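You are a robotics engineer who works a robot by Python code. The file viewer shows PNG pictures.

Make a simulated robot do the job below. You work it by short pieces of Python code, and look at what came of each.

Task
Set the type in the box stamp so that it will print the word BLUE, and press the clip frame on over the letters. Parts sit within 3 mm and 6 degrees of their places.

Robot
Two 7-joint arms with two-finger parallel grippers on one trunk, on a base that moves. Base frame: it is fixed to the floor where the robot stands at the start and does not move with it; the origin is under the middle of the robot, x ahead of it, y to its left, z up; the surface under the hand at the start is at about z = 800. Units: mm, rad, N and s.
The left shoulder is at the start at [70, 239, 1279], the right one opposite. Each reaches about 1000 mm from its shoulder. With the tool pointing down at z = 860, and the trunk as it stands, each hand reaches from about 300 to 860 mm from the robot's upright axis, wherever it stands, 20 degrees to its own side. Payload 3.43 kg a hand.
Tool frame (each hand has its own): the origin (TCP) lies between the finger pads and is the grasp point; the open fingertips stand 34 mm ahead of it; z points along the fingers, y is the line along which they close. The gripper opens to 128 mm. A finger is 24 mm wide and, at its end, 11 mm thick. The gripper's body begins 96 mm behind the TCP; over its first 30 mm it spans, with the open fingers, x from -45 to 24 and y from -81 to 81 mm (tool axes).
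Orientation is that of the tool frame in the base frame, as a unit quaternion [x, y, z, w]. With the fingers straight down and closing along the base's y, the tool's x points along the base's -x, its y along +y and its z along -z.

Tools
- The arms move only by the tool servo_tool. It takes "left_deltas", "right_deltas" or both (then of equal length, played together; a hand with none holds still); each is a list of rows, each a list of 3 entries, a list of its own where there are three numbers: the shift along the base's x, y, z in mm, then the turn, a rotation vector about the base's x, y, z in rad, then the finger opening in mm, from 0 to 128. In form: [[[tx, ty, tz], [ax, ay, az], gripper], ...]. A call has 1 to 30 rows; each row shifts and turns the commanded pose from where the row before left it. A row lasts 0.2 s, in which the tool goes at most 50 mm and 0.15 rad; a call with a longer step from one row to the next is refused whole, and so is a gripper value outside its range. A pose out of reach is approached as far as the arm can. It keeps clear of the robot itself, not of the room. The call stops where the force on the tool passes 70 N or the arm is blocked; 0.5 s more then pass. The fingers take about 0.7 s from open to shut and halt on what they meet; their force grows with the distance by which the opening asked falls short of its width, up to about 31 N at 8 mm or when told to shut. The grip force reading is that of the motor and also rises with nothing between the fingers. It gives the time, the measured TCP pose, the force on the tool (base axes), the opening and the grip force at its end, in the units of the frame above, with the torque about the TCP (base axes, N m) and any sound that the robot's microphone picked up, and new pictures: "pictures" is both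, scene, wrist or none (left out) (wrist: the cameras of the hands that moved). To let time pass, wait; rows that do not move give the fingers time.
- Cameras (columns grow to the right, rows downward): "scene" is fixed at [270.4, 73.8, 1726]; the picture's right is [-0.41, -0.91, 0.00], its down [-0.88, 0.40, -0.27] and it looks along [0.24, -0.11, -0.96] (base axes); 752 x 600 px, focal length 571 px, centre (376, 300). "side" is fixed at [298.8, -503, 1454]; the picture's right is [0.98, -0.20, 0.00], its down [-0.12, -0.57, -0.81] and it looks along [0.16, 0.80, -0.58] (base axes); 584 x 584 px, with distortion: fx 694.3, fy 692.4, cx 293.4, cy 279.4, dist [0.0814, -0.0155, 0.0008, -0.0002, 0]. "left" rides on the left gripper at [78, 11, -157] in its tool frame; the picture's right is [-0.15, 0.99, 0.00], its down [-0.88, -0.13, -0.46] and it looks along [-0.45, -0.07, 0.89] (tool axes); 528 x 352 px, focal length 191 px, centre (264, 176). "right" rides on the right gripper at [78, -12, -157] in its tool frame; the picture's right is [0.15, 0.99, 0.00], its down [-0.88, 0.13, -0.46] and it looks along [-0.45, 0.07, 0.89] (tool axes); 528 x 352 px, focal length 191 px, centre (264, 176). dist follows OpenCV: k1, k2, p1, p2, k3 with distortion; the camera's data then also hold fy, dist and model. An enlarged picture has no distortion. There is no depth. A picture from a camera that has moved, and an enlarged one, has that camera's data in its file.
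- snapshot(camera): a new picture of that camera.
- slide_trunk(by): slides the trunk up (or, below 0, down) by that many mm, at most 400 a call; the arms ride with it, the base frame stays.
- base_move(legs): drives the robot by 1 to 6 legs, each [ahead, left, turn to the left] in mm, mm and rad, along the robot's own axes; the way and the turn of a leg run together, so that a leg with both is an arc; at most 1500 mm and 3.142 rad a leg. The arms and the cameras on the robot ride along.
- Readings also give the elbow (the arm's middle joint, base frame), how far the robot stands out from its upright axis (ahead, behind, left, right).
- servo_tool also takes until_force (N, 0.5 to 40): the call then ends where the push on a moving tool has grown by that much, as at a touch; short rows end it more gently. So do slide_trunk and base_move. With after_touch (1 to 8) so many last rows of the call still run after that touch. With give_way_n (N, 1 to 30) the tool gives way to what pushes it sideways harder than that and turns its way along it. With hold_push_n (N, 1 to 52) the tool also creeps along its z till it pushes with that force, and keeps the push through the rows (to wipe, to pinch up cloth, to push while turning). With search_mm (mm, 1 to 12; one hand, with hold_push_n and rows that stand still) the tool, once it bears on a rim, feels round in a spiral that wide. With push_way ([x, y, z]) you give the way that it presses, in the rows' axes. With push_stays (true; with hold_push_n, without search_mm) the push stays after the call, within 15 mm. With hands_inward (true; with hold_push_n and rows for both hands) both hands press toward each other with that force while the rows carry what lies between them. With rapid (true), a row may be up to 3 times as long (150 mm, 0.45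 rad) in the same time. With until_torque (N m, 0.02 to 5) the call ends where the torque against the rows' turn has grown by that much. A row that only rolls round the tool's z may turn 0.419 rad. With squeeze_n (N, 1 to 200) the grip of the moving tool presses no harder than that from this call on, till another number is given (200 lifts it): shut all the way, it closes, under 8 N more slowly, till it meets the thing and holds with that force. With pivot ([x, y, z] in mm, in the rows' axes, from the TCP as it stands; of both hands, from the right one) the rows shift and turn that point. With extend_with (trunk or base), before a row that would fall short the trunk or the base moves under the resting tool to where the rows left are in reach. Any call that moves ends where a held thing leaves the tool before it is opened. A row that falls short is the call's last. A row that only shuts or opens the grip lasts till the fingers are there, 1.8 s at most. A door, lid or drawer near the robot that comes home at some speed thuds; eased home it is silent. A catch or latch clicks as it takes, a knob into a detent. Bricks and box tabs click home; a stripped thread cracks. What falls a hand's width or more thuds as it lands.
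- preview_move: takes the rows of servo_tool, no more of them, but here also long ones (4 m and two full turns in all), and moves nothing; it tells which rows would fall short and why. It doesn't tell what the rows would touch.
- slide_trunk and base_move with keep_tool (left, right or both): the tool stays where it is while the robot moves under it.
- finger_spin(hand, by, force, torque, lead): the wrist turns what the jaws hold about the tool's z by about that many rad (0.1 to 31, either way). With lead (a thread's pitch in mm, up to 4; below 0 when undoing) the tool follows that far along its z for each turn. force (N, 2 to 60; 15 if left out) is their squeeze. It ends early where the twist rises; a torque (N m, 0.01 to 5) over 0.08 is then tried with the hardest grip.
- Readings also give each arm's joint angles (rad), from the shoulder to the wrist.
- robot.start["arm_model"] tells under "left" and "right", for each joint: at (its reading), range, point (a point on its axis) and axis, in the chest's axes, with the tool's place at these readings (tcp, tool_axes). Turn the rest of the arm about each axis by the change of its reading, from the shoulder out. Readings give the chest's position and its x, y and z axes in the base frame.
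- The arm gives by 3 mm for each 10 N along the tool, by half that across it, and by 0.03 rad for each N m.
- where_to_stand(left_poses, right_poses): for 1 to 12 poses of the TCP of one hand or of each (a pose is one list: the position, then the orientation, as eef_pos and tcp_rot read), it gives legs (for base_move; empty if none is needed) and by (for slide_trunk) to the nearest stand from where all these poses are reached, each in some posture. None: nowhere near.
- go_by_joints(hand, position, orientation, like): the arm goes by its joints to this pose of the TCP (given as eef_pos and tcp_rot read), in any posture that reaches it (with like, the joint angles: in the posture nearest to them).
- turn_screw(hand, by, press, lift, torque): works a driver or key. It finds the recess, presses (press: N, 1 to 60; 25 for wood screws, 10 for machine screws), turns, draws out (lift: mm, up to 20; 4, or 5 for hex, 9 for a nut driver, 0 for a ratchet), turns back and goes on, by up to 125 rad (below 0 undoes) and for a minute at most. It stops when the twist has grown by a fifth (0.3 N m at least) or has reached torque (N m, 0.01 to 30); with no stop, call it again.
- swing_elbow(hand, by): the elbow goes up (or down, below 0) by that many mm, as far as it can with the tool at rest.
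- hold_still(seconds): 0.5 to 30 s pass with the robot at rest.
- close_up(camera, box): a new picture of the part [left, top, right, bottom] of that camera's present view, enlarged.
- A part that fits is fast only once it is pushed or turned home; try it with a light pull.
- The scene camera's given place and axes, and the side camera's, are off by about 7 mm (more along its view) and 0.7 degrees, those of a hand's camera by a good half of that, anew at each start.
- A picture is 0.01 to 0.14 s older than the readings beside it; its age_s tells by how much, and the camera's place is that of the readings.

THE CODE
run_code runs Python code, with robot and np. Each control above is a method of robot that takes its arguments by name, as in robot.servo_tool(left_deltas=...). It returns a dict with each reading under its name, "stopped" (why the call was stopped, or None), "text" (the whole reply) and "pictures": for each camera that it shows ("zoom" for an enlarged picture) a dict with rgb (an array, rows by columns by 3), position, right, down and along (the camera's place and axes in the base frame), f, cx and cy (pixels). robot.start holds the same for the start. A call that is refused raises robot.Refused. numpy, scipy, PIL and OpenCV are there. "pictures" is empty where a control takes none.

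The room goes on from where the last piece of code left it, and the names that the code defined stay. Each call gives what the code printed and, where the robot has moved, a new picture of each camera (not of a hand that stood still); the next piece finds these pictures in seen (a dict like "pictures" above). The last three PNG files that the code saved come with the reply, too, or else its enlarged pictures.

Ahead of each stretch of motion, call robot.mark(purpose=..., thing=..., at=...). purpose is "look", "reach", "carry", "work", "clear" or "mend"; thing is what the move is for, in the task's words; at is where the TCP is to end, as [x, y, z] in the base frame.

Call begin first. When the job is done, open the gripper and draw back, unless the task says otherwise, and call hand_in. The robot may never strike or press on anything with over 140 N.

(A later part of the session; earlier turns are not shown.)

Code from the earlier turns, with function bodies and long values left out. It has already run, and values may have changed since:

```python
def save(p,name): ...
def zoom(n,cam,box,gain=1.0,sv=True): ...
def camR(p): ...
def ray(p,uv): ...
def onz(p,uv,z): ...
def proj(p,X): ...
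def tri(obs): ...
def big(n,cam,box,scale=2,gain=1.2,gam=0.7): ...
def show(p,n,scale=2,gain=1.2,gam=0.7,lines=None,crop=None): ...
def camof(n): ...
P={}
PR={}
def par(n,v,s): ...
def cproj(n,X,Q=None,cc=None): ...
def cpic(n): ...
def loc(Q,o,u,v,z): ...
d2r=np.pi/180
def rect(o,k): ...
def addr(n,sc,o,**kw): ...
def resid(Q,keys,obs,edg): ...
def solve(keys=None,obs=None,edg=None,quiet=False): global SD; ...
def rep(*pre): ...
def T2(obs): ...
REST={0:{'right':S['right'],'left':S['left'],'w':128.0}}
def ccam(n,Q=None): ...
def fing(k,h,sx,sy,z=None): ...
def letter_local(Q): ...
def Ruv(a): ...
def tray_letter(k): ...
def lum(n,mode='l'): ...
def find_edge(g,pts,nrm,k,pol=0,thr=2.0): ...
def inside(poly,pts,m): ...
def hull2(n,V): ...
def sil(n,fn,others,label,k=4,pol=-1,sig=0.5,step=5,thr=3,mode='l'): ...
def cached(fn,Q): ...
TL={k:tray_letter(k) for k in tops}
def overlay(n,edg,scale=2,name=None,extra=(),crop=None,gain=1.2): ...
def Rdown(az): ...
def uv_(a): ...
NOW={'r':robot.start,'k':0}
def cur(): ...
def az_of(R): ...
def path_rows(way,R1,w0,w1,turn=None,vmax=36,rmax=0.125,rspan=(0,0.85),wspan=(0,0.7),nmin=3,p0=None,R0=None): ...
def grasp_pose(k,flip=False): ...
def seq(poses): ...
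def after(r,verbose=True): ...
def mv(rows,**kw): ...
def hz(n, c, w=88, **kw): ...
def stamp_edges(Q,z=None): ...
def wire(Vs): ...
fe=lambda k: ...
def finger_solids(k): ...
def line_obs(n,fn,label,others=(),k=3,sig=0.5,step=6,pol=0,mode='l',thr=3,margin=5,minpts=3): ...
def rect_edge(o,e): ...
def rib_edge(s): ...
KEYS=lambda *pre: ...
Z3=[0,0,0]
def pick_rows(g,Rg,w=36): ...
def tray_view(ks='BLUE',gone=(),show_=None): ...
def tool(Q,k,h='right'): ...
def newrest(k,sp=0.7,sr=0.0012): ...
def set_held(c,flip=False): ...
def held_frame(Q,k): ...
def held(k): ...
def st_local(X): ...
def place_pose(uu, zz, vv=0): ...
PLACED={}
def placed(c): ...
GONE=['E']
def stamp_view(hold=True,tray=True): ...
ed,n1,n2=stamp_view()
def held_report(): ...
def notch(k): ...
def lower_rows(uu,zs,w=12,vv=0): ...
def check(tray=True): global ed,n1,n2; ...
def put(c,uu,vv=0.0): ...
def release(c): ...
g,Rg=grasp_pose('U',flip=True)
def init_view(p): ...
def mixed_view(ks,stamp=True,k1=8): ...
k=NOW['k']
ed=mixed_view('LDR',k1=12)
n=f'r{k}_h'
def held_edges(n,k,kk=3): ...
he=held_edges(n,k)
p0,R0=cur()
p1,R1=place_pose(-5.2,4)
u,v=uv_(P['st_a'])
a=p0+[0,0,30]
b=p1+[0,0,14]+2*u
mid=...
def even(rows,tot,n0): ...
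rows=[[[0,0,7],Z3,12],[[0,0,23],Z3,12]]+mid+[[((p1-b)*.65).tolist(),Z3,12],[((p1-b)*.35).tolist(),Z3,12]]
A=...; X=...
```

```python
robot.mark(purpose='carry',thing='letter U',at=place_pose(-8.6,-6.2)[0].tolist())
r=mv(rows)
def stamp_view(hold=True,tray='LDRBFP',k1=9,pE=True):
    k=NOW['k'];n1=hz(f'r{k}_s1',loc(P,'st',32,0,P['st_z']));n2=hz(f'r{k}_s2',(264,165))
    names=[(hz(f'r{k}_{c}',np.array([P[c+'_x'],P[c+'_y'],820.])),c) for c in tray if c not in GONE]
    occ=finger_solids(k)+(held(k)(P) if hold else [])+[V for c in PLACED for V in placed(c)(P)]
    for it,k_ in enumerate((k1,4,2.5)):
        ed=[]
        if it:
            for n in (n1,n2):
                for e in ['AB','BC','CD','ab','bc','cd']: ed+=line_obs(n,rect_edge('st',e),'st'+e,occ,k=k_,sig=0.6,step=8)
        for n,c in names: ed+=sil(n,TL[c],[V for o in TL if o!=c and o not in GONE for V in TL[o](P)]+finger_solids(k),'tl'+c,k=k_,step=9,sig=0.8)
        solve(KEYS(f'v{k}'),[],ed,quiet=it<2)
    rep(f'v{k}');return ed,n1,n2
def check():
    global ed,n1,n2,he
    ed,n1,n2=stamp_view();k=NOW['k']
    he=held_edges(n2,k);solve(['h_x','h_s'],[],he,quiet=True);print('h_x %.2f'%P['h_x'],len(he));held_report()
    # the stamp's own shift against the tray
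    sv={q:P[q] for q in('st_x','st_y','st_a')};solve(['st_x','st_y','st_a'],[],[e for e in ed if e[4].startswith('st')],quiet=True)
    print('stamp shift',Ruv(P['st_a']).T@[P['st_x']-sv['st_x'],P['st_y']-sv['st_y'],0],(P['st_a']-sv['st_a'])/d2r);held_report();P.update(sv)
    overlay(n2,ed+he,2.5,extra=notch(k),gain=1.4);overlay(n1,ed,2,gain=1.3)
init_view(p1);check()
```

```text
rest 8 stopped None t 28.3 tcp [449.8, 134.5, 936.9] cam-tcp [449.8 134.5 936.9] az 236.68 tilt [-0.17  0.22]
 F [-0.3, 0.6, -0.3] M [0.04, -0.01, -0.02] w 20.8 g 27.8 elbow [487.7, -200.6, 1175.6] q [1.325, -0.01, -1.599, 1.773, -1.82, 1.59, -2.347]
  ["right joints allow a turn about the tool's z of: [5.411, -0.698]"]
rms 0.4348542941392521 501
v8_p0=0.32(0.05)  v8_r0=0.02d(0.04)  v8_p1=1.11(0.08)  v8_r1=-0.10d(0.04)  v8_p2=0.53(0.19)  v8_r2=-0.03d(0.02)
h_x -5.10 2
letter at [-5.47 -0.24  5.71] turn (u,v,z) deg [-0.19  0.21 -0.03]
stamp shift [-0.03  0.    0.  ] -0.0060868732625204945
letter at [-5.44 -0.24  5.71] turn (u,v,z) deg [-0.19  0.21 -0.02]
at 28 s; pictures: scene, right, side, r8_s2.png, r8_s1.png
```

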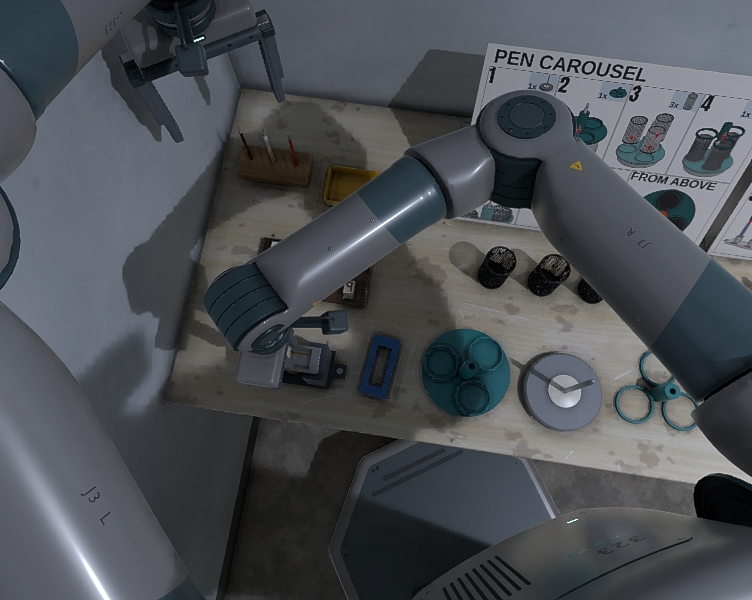

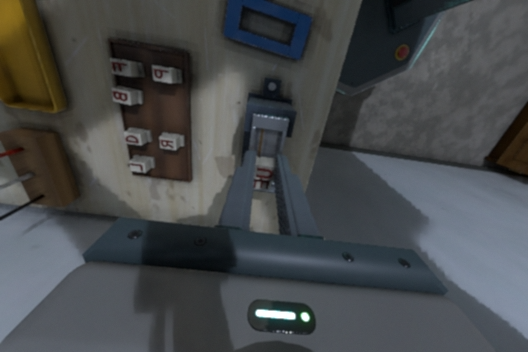

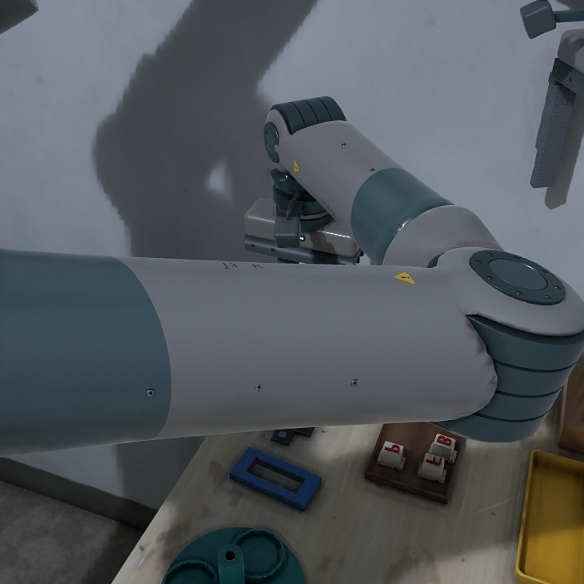

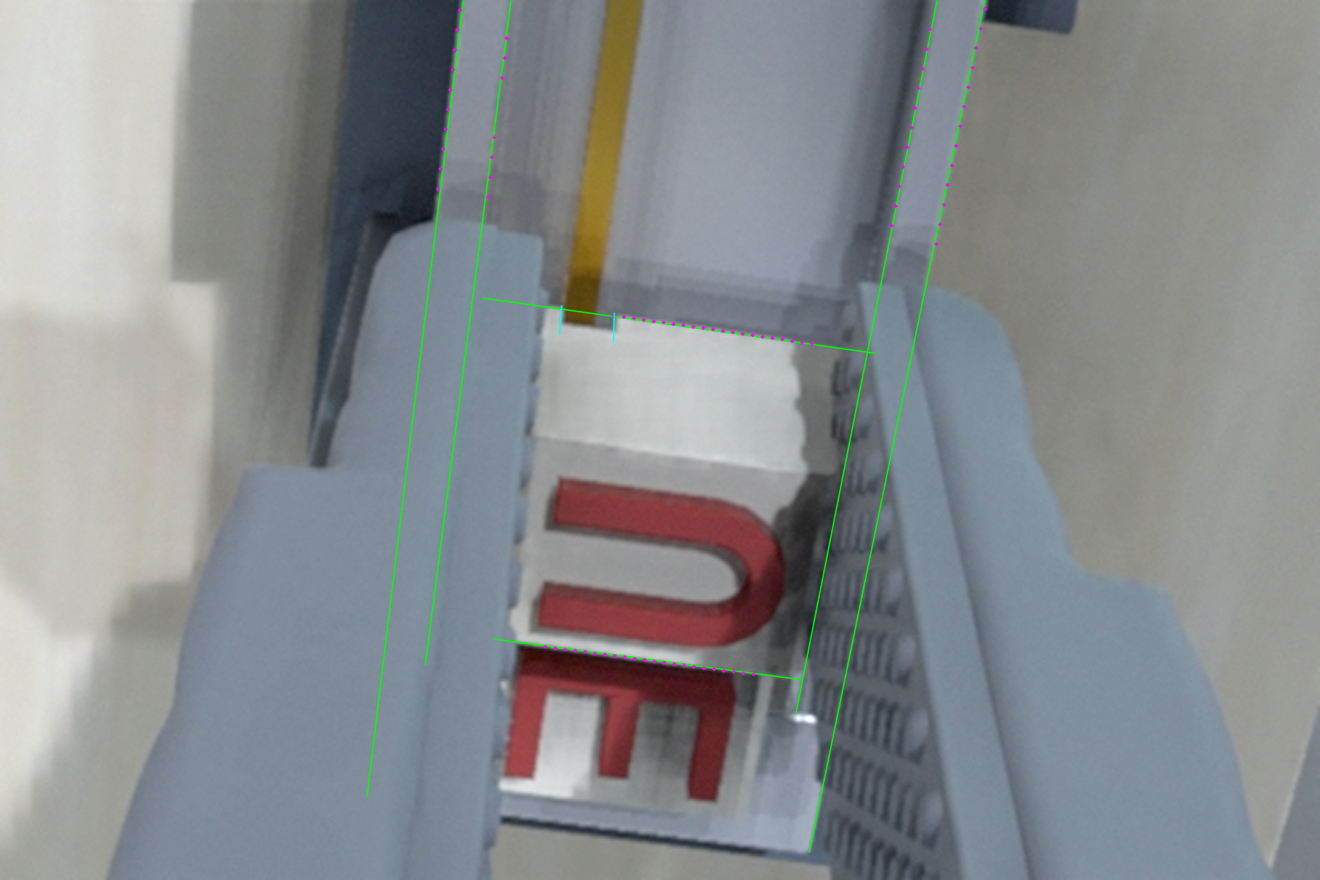

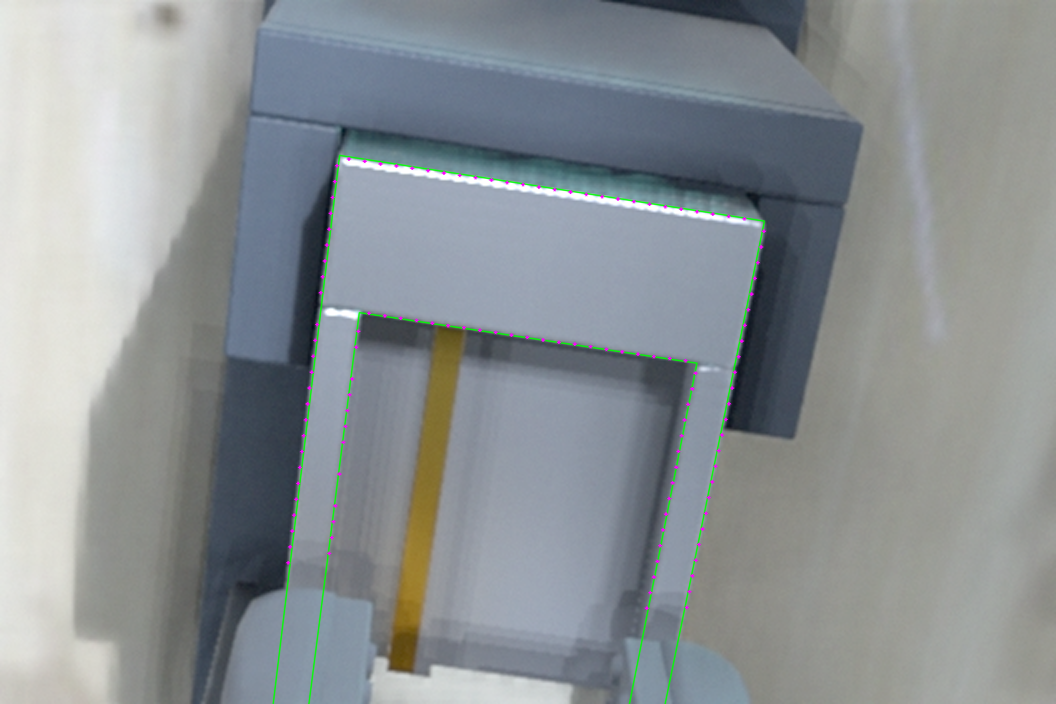

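```python
def measure_placed(cs,n):
    for c in cs:
        f=placed(c);occ=finger_solids(NOW['k'])
        e=line_obs(n,lambda Q:f(Q)[0][[4,7]],'p',occ,k=3,step=4);solve([f'p{c}_u'],[],e,quiet=True);print(c,len(e),P[f'p{c}_u'])
measure_placed('E',n2)
def seat(uu,push):
    u,v=uv_(P['st_a'])
    rows=lower_rows(uu,[3,0.3,-2.2,-4.2,-5.5,-6.3,-7.0,-7.6,-8.2])
    rows+=[[(-push*.55*u).tolist(),Z3,12],[(-push*.45*u).tolist(),Z3,12],[Z3,Z3,12]]
    return mv(rows,until_force=4,after_touch=3)
r=seat(-8.0,0.9);init_view(place_pose(-8.8,-6.2)[0]);check();measure_placed('E',n2)
```

```text
E 1 -24.769397401702225
rest 9 stopped None t 31.3 tcp [452.8, 137.8, 924.6] cam-tcp [452.8 137.8 924.6] az 236.58 tilt [-0.4  -0.32]
 F [-0.5, -0.2, 0.3] M [-0.02, 0.04, 0.01] w 20.8 g 28.1 elbow [482.7, -199.2, 1169.8] q [1.312, -0.019, -1.614, 1.742, -1.829, 1.581, -2.363]
  ["right joints allow a turn about the tool's z of: [5.585, -0.524]", 'a touch in row 9; it went on from row 10']
rms 0.4431399774991701 521
v9_p0=-0.36(0.05)  v9_r0=0.04d(0.04)  v9_p1=0.68(0.07)  v9_r1=-0.08d(0.04)  v9_p2=0.73(0.18)  v9_r2=0.06d(0.02)
h_x -5.01 2
letter at [-8.62  0.19 -6.43] turn (u,v,z) deg [-0.11 -0.36 -0.04]
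stamp shift [-0.03  0.03  0.  ] -0.08915796181726765
letter at [-8.59  0.15 -6.43] turn (u,v,z) deg [-0.11 -0.36  0.05]
E 1 -24.71283176011825
at 31 s; pictures: scene, right, side, r9_s2.png, r9_s1.png
```

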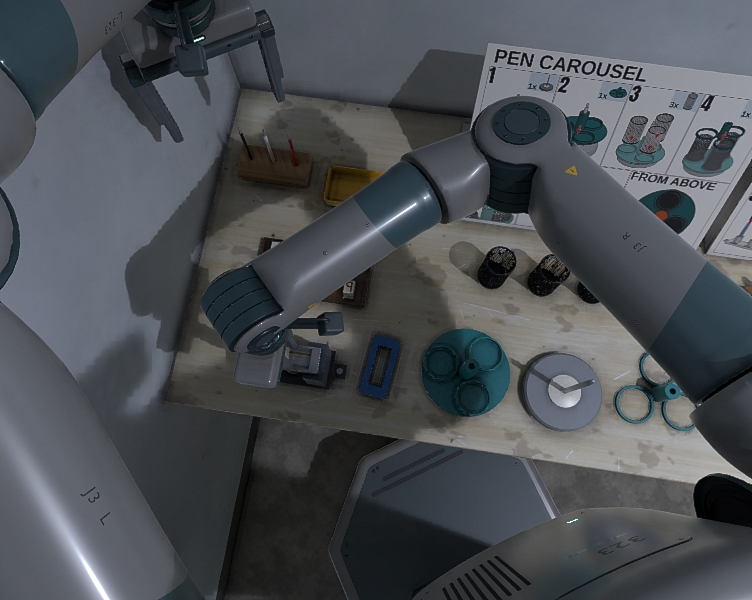

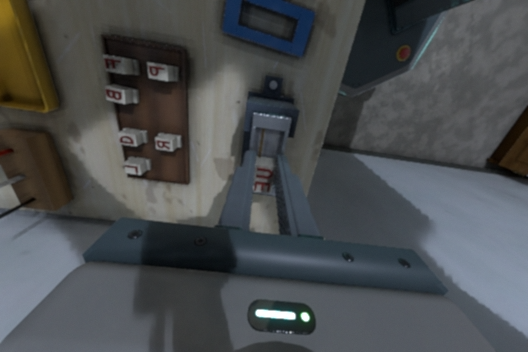

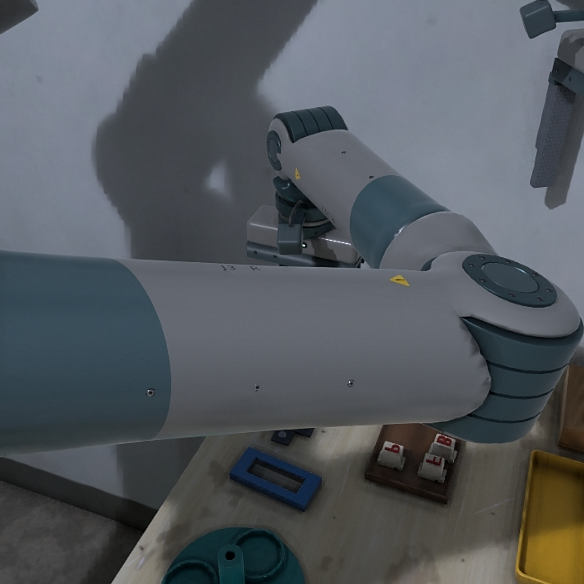

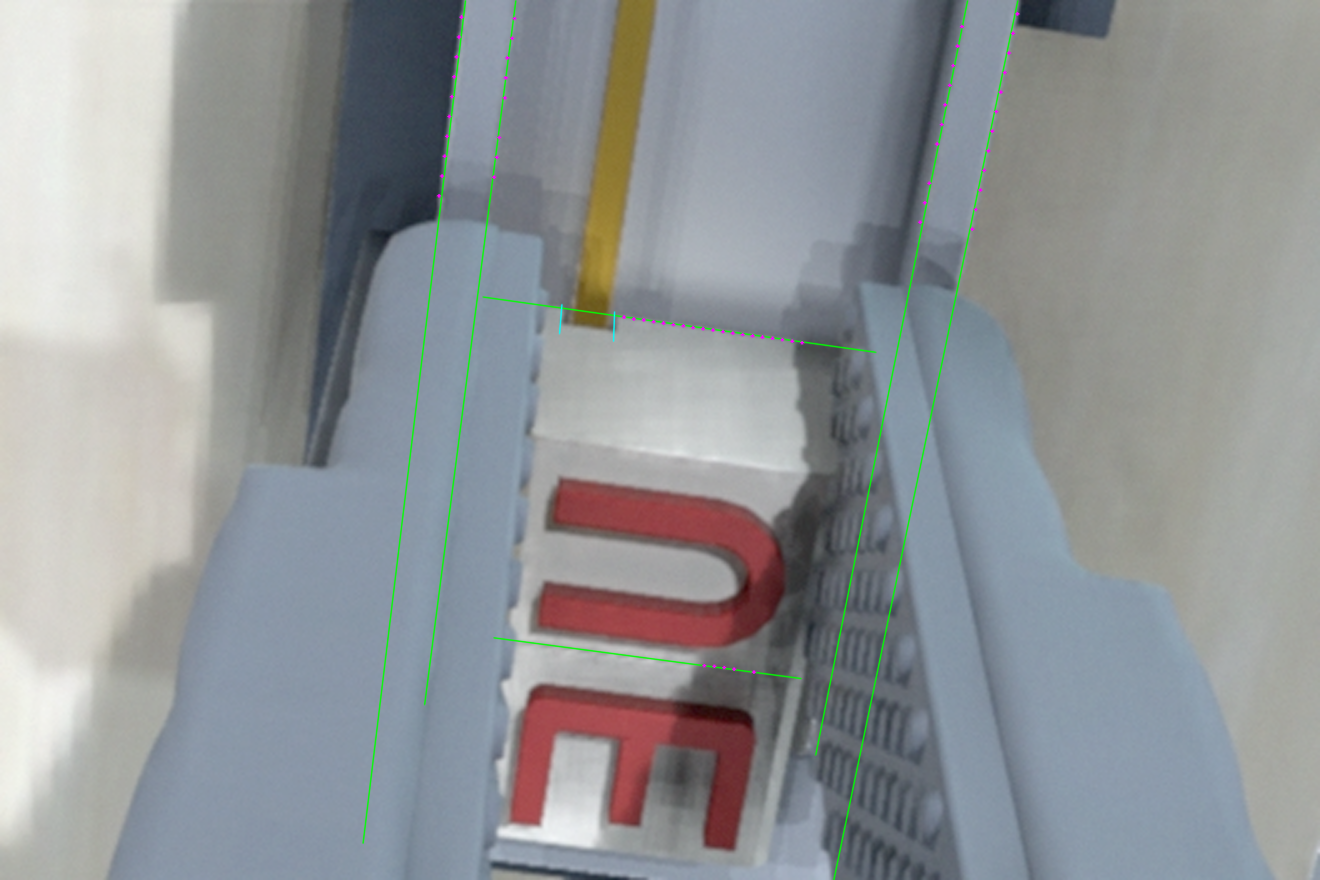

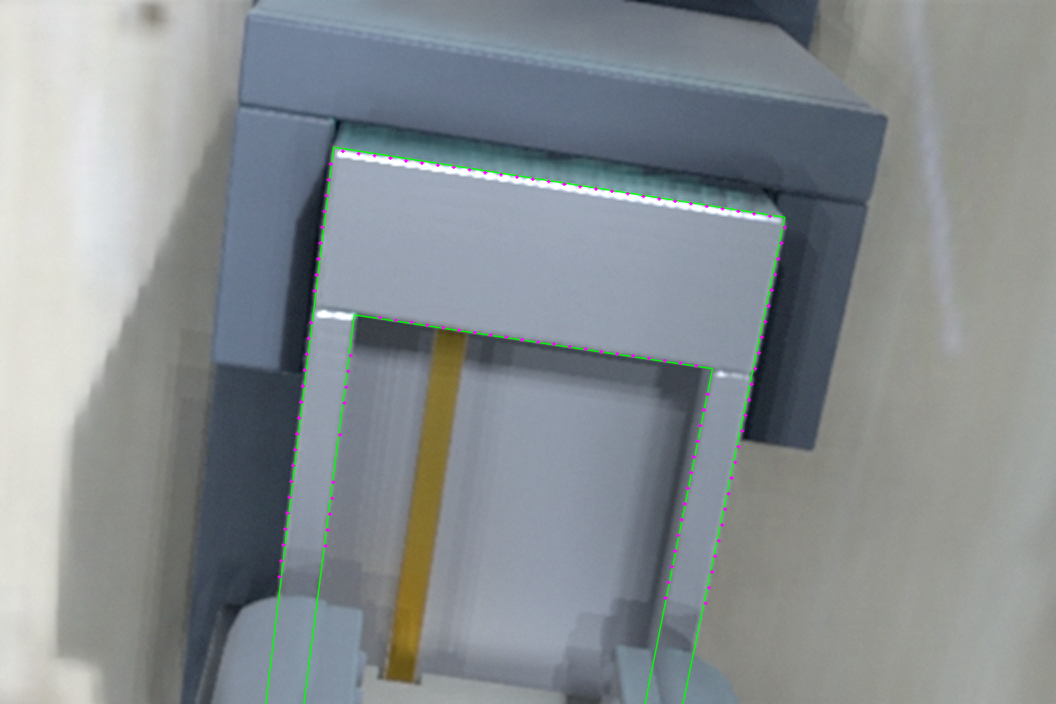

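```python
put('U',-8.65,0.15)
def go_next(c_old,c):
    global g,Rg,ed
    g,Rg=grasp_pose(c);p0,R0=cur();up=p0+[0,0,28];d=(g-up)*[1,1,0]
    rows=path_rows([up+d*.1+[0,0,5],up+d*.35+[0,0,-3],g-d*.22+[0,0,42],g+[0,0,30]],Rg,36,36,vmax=32,p0=up,R0=R0)
    print(robot.preview_move(right_deltas=[[[0,0,28],Z3,36]]+rows)['text'])
    r=robot.servo_tool(right_deltas=release(c_old));print(r['stopped'],r['right_force'],r['right_width'])
    assert r['stopped'] is None
    robot.mark(purpose='reach',thing='letter '+c,at=g.tolist())
    r=mv(rows);init_view(g+[0,0,30])
    ed=mixed_view([o for o in 'LDRBFP' if o not in GONE],k1=12);print(g)
    k=NOW['k'];overlay(f'r{k}_{c}',ed,2,extra=fe(k),gain=1.4)
    big('s_chk','scene',[228,305,354,405],scale=1.5)
go_next('U','L')
```

```text
every row is in reach
None [0.3, 0.6, 0.1] 36.1
rest 10 stopped None t 35.9 tcp [637.0, 82.8, 879.6] cam-tcp [637.   82.8 879.6] az 236.72 tilt [-0.09 -0.08]
 F [0.7, -0.4, 0.5] M [0.0, 0.01, -0.02] w 36.1 g 0.1 elbow [485.0, -221.0, 1170.5] q [1.316, 0.028, -1.613, 1.222, -1.798, 1.436, -2.916]
  ["right joints allow a turn about the tool's z of: [6.283, 0.0]"]
rms 0.5364242588753092 529
v10_p0=-0.76(0.05)  v10_r0=0.05d(0.04)  v10_p1=0.86(0.06)  v10_r1=0.02d(0.04)  v10_p2=0.30(0.07)  v10_r2=-0.02d(0.01)
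[636.24  83.66 879.9 ] 236.6998380867065 [-0.11 -0.03]
[637.3   84.59 851.32]
at 36 s; pictures: scene, right, side, r10_L.png, s_chk.png
```

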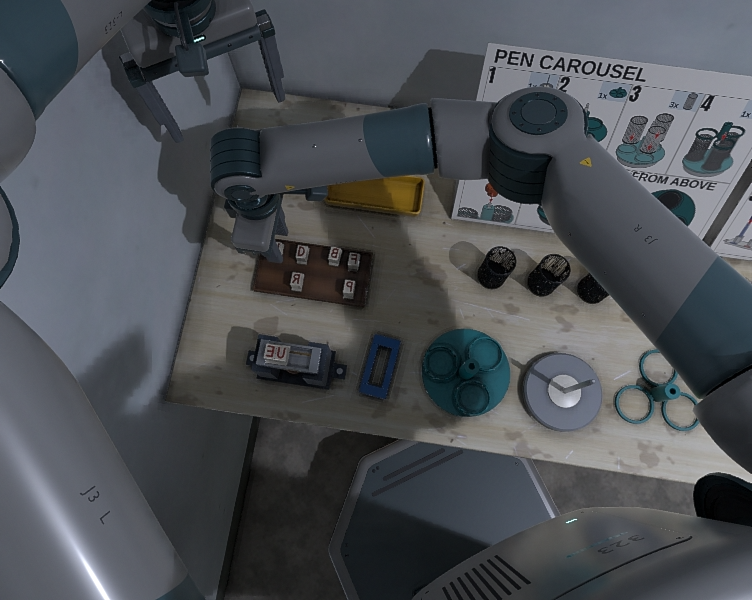

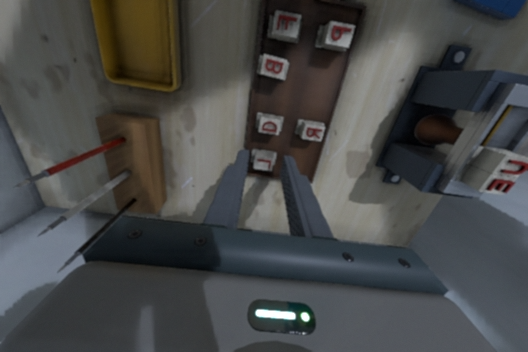

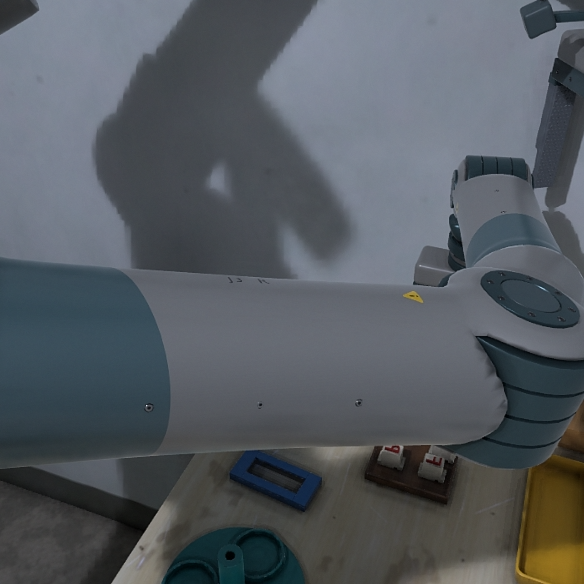

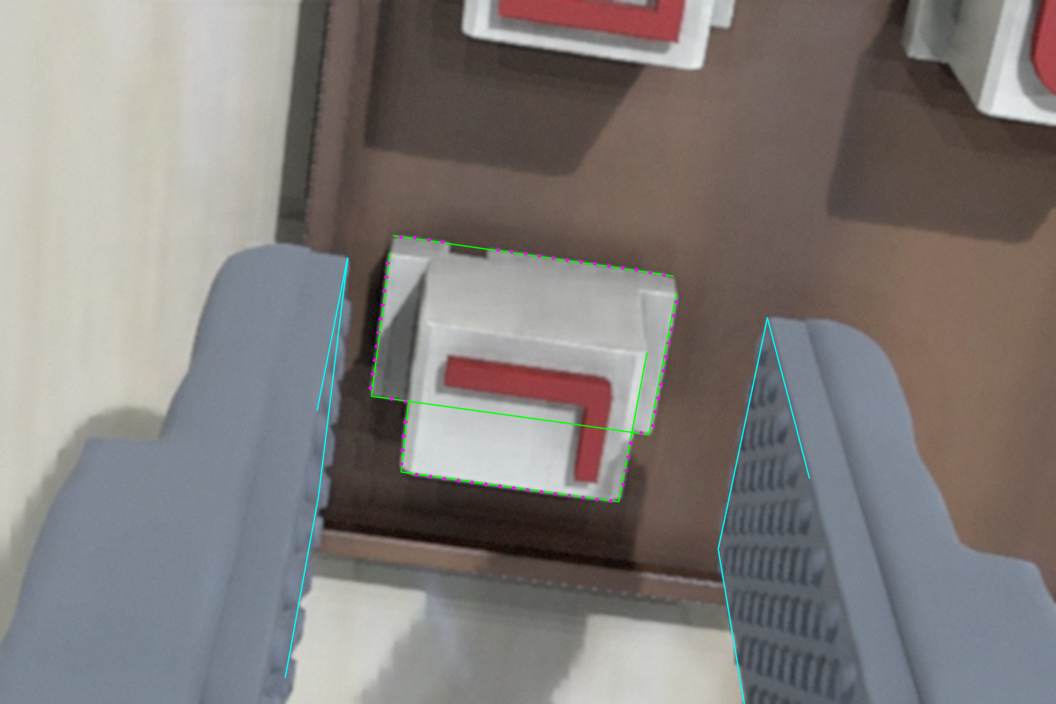

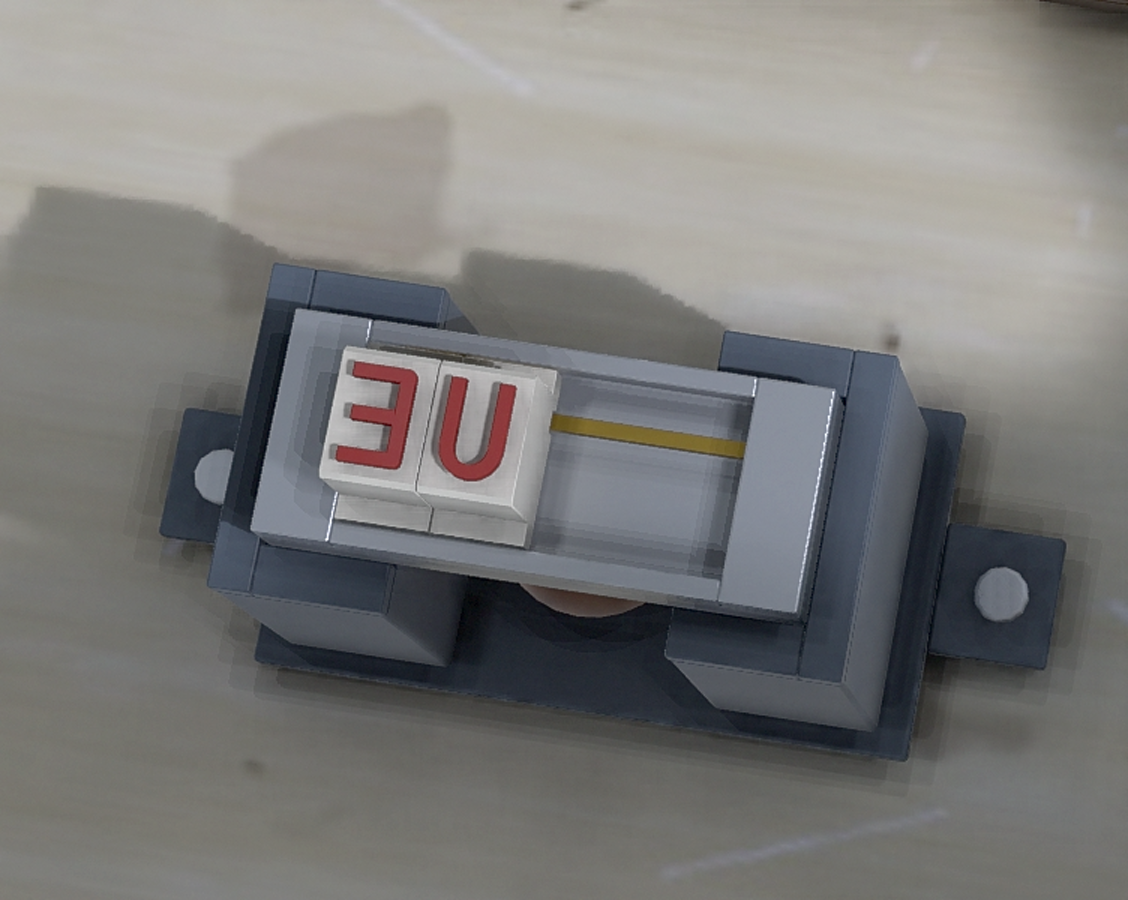

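```python
def pick(c):
    global ed,he
    r=mv(pick_rows(g,Rg));k=NOW['k'];init_view(g)
    ed=mixed_view([o for o in 'LDRBFP' if o not in GONE and o!=c],k1=12);set_held(c)
    n=hz(f'r{k}_h',(264,160));he=held_edges(n,k,4);solve(['h_x','h_s'],[],he);rep('h')
    overlay(n,he,2,extra=notch(k),gain=1.4);GONE.append(c)
pick('L')
```

```text
rest 11 stopped None t 37.7 tcp [637.2, 83.5, 850.9] cam-tcp [637.2  83.5 850.9] az 236.73 tilt [0.13 0.4 ]
 F [0.4, 0.2, 0.2] M [0.0, 0.0, -0.01] w 21.0 g 27.5 elbow [482.1, -213.6, 1156.5] q [1.281, 0.017, -1.632, 1.183, -1.822, 1.393, -2.936]
  ["right joints allow a turn about the tool's z of: [6.283, 0.0]"]
rms 0.5348201254686138 472
v11_p0=0.41(0.03)  v11_r0=-0.01d(0.04)  v11_p1=1.39(0.04)  v11_r1=-0.08d(0.05)  v11_p2=1.65(0.09)  v11_r2=-0.02d(0.01)
[637.61  84.89 852.55] 236.71470267001217 [0.21 0.39]
held [-4.73  0.05 45.27] -0.4391201940750575
rms 0.14472366858359723 43
h_x=-4.65(0.05)  h_y=0.00(0.00)  h_z=45.27(0.00)  h_t=-0.01(0.00)  h_s=0.00(0.00)
at 38 s; pictures: scene, right, side, r11_h.png
```

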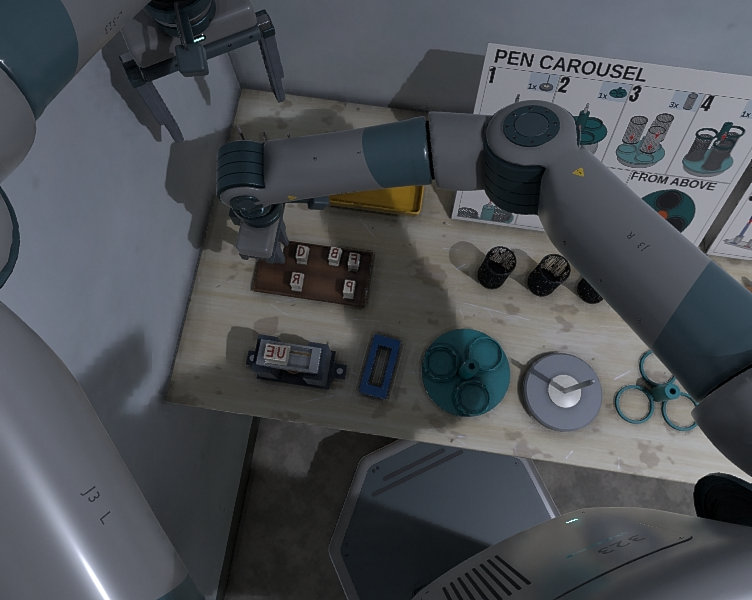

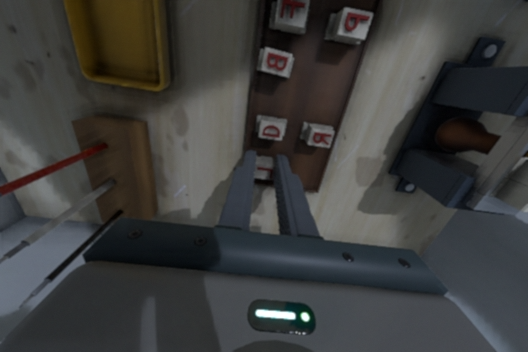

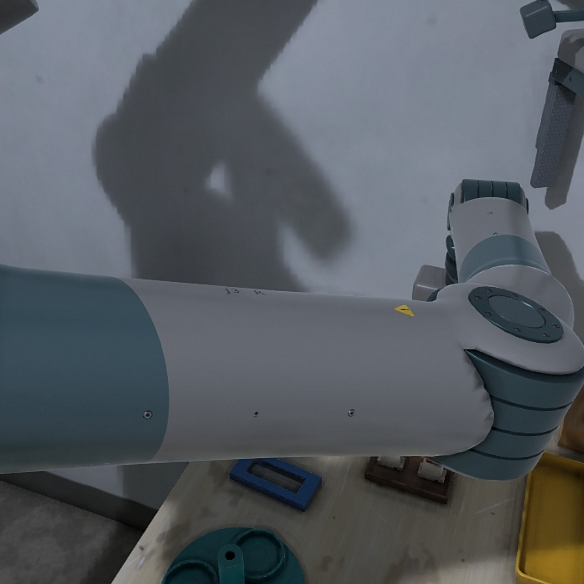

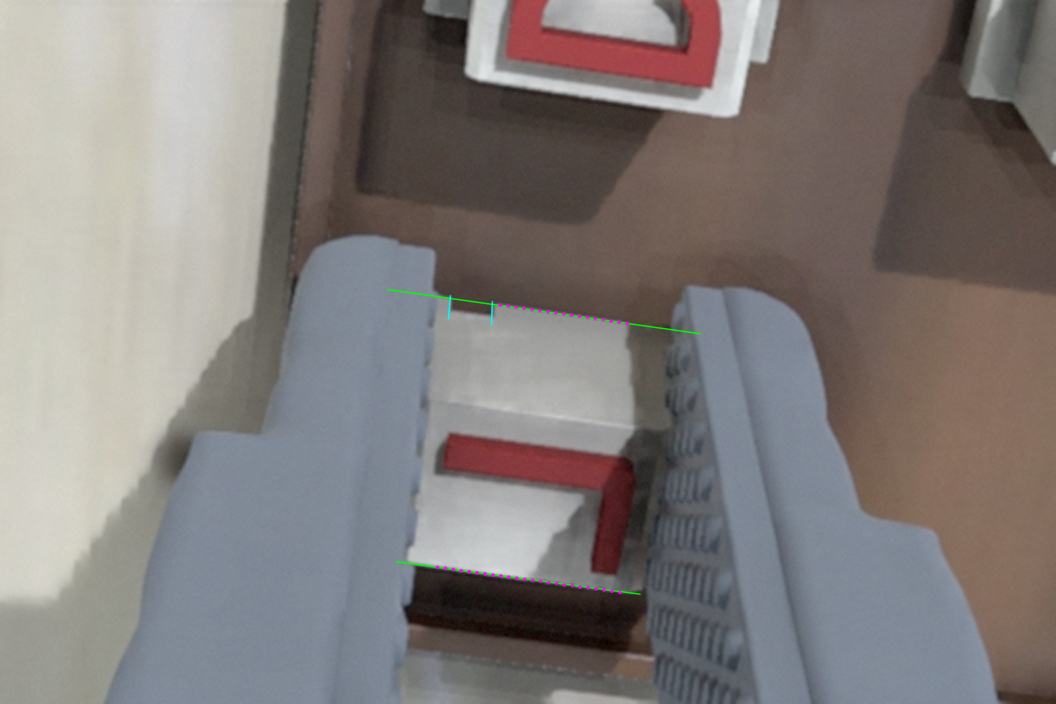

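```python
def carry_rows(uu,zz):
    p0,R0=cur();p1,R1=place_pose(uu,zz);u,v=uv_(P['st_a']);d=(p1-p0)*[1,1,0];top=p1[2]-zz+28
    lv=lambda q,z:np.r_[q[:2],z]
    rows=path_rows([p0+[0,0,30],lv(p0+d*.25,p0[2]+52),lv(p0+d*.62+6*u,top-2),lv(p1+14*v+3*u,top),p1+2*u+[0,0,13],p1],R1,12,12,vmax=27)
    X=p0.copy()
    for m in rows: X=X+m[0];print(st_local(X-[0,0,P['h_z']]),end=' ')
    print();return rows,p1
rows,p1=carry_rows(10.4,3.5)
robot.mark(purpose='carry',thing='letter L',at=place_pose(7.35,-6.2)[0].tolist())
r=mv(rows);init_view(p1);check();measure_placed('E',n2)
```

```text
[-60.82 184.44 -71.92] [-60.82 184.44 -59.18] [-60.55 183.75 -47.77] [-55.24 170.35 -39.72] [-45.51 146.75 -32.28] [-36.62 127.53 -20.34] [-27.91 110.18  -2.52] [-18.97  92.84  14.99] [-9.77 74.61 25.26] [ 0.48 54.24 26.88] [10.89 33.41 27.66] [17.65 16.64 27.96] [18.32  2.71 21.32] [16.44 -0.5  11.09] [15.4   0.    3.46] 
rest 12 stopped None t 41.3 tcp [442.3, 122.8, 935.8] cam-tcp [442.3 122.8 935.8] az 236.59 tilt [-0.01  0.03]
 F [-0.5, -0.1, -0.2] M [0.01, -0.01, -0.02] w 21.0 g 27.2 elbow [487.0, -211.8, 1171.4] q [1.325, 0.014, -1.607, 1.82, -1.824, 1.593, -2.321]
  ["right joints allow a turn about the tool's z of: [5.411, -0.698]"]
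rms 0.4481371777940406 388
v12_p0=0.06(0.05)  v12_r0=-0.02d(0.05)  v12_p1=0.77(0.09)  v12_r1=-0.04d(0.04)  v12_p2=0.44(0.19)  v12_r2=0.06d(0.02)
h_x -4.67 2
letter at [9.38 0.05 3.27] turn (u,v,z) deg [ 0.02 -0.42 -0.04]
stamp shift [-0.01  0.05  0.  ] -0.11294501982115003
letter at [9.39 0.01 3.27] turn (u,v,z) deg [ 0.02 -0.42  0.07]
E 0 -24.7
at 41 s; pictures: scene, right, side, r12_s2.png, r12_s1.png
```

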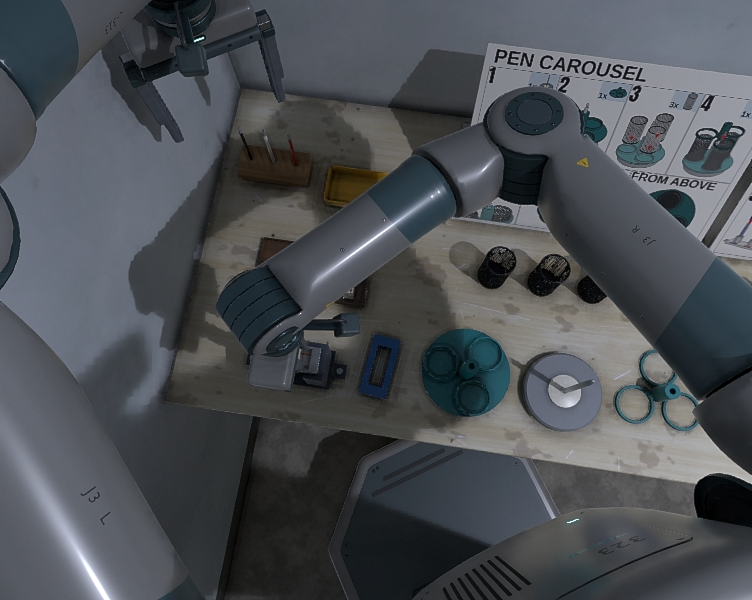

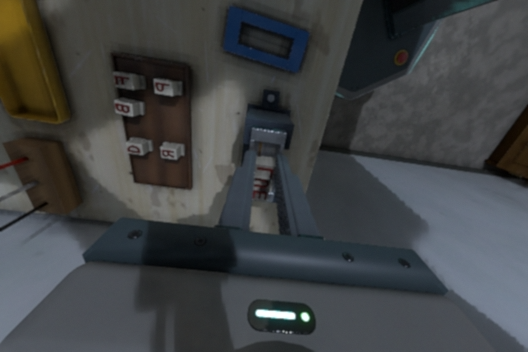

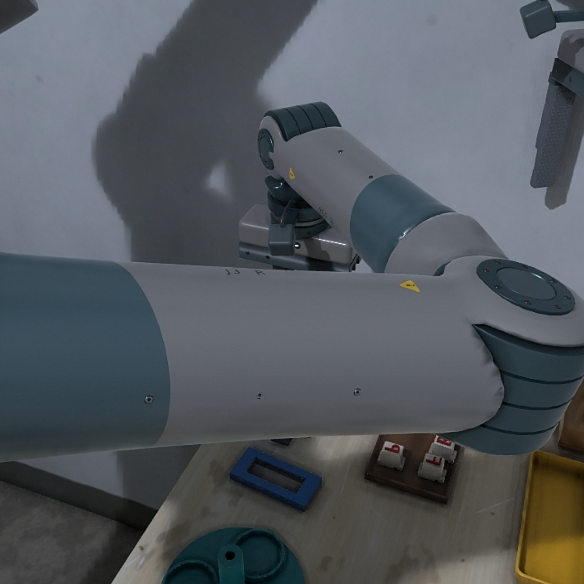

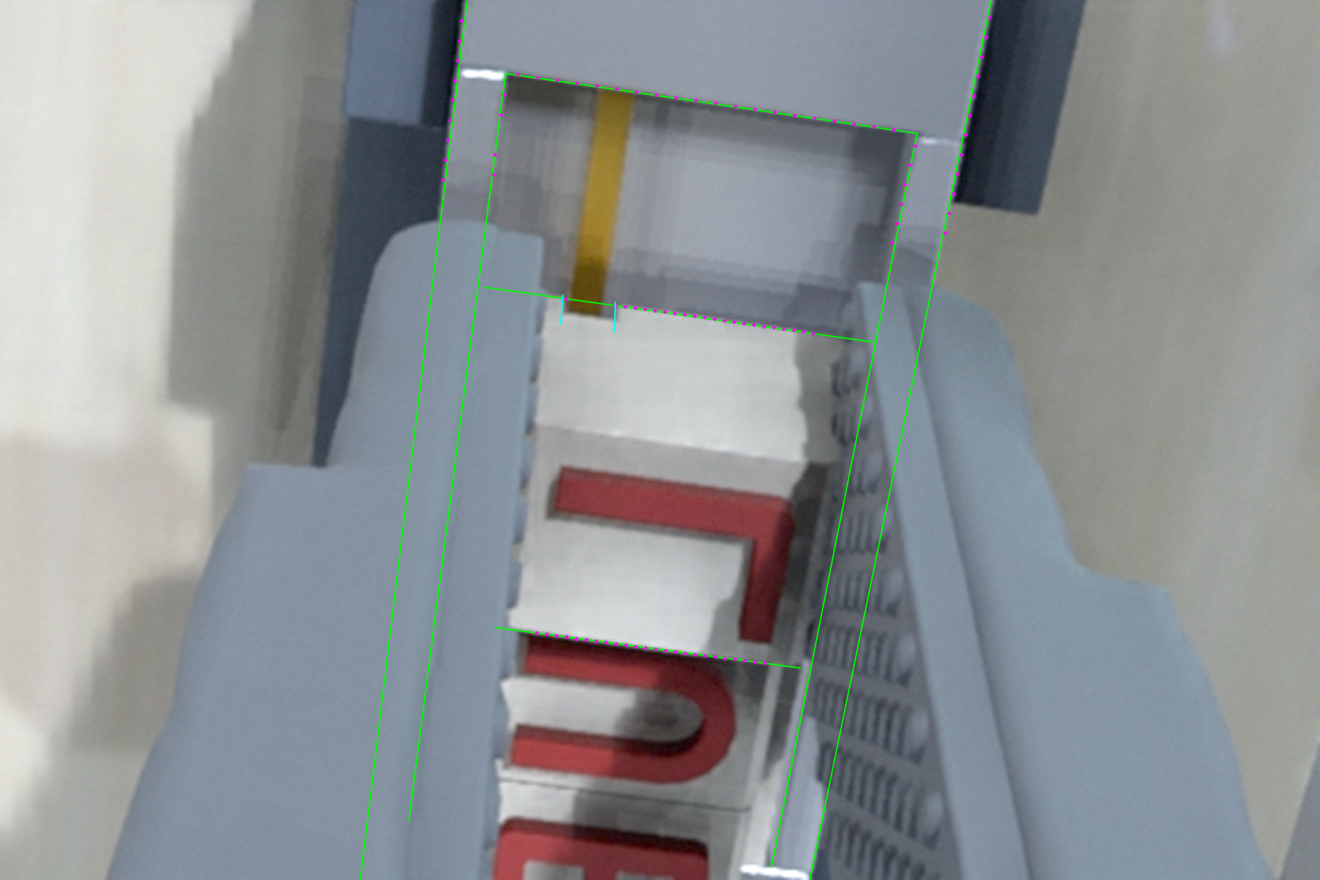

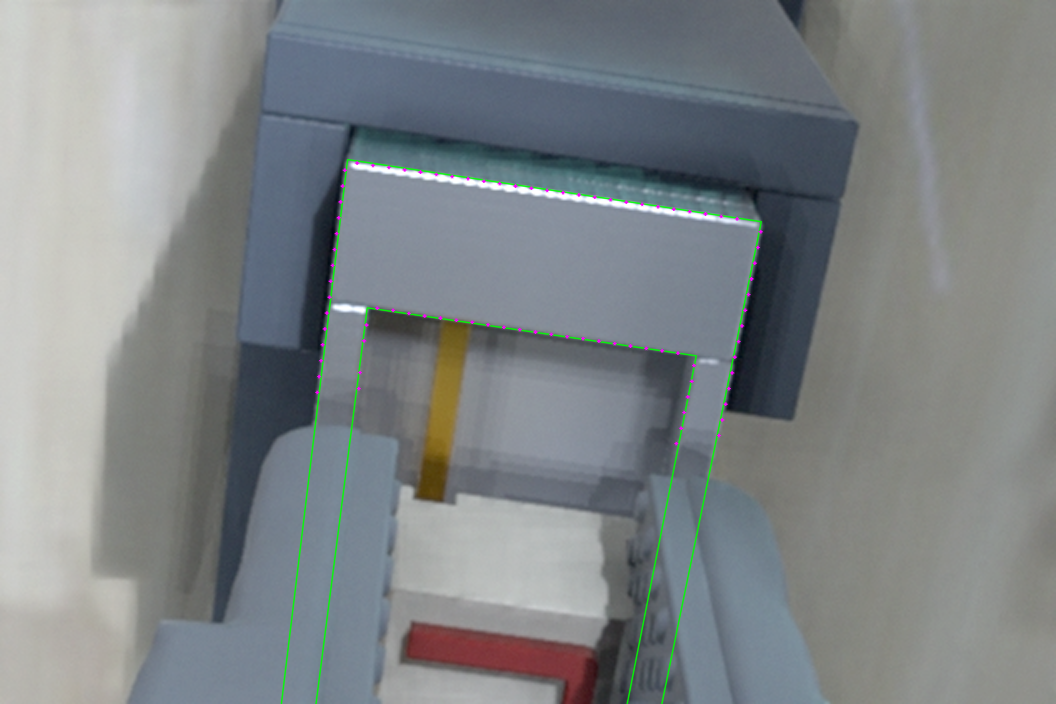

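```python
def seat(uu,push,z0=2.0):
    u,v=uv_(P['st_a'])
    rows=lower_rows(uu,[z0,-0.3,-2.5,-4.3,-5.5,-6.3,-7.0,-7.6,-8.2])
    rows+=[[(-push*.55*u).tolist(),Z3,12],[(-push*.45*u).tolist(),Z3,12],[Z3,Z3,12]]
    return mv(rows,until_force=4,after_touch=3)
r=seat(8.0,1.0);init_view(place_pose(7.3,-6.3)[0]);check()
```

```text
rest 13 stopped None t 44.0 tcp [443.5, 124.5, 926.1] cam-tcp [443.5 124.5 926.1] az 236.65 tilt [0.1  0.32]
 F [0.6, -0.1, -0.1] M [-0.02, 0.02, 0.0] w 21.0 g 27.2 elbow [484.2, -214.0, 1169.9] q [1.312, 0.014, -1.62, 1.813, -1.843, 1.578, -2.327]
  ["right joints allow a turn about the tool's z of: [5.411, -0.698]", 'a touch in row 8; it went on from row 10']
rms 0.47892813650202853 401
v13_p0=-0.39(0.04)  v13_r0=0.05d(0.05)  v13_p1=-0.00(0.08)  v13_r1=-0.04d(0.04)  v13_p2=0.54(0.19)  v13_r2=0.01d(0.02)
h_x -4.64 2
letter at [ 7.94  0.08 -6.3 ] turn (u,v,z) deg [-0.08 -0.05 -0.07]
stamp shift [-0.02  0.06  0.  ] -0.14194074872623863
letter at [ 7.95  0.03 -6.3 ] turn (u,v,z) deg [-0.08 -0.05  0.07]
at 44 s; pictures: scene, right, side, r13_s2.png, r13_s1.png
```

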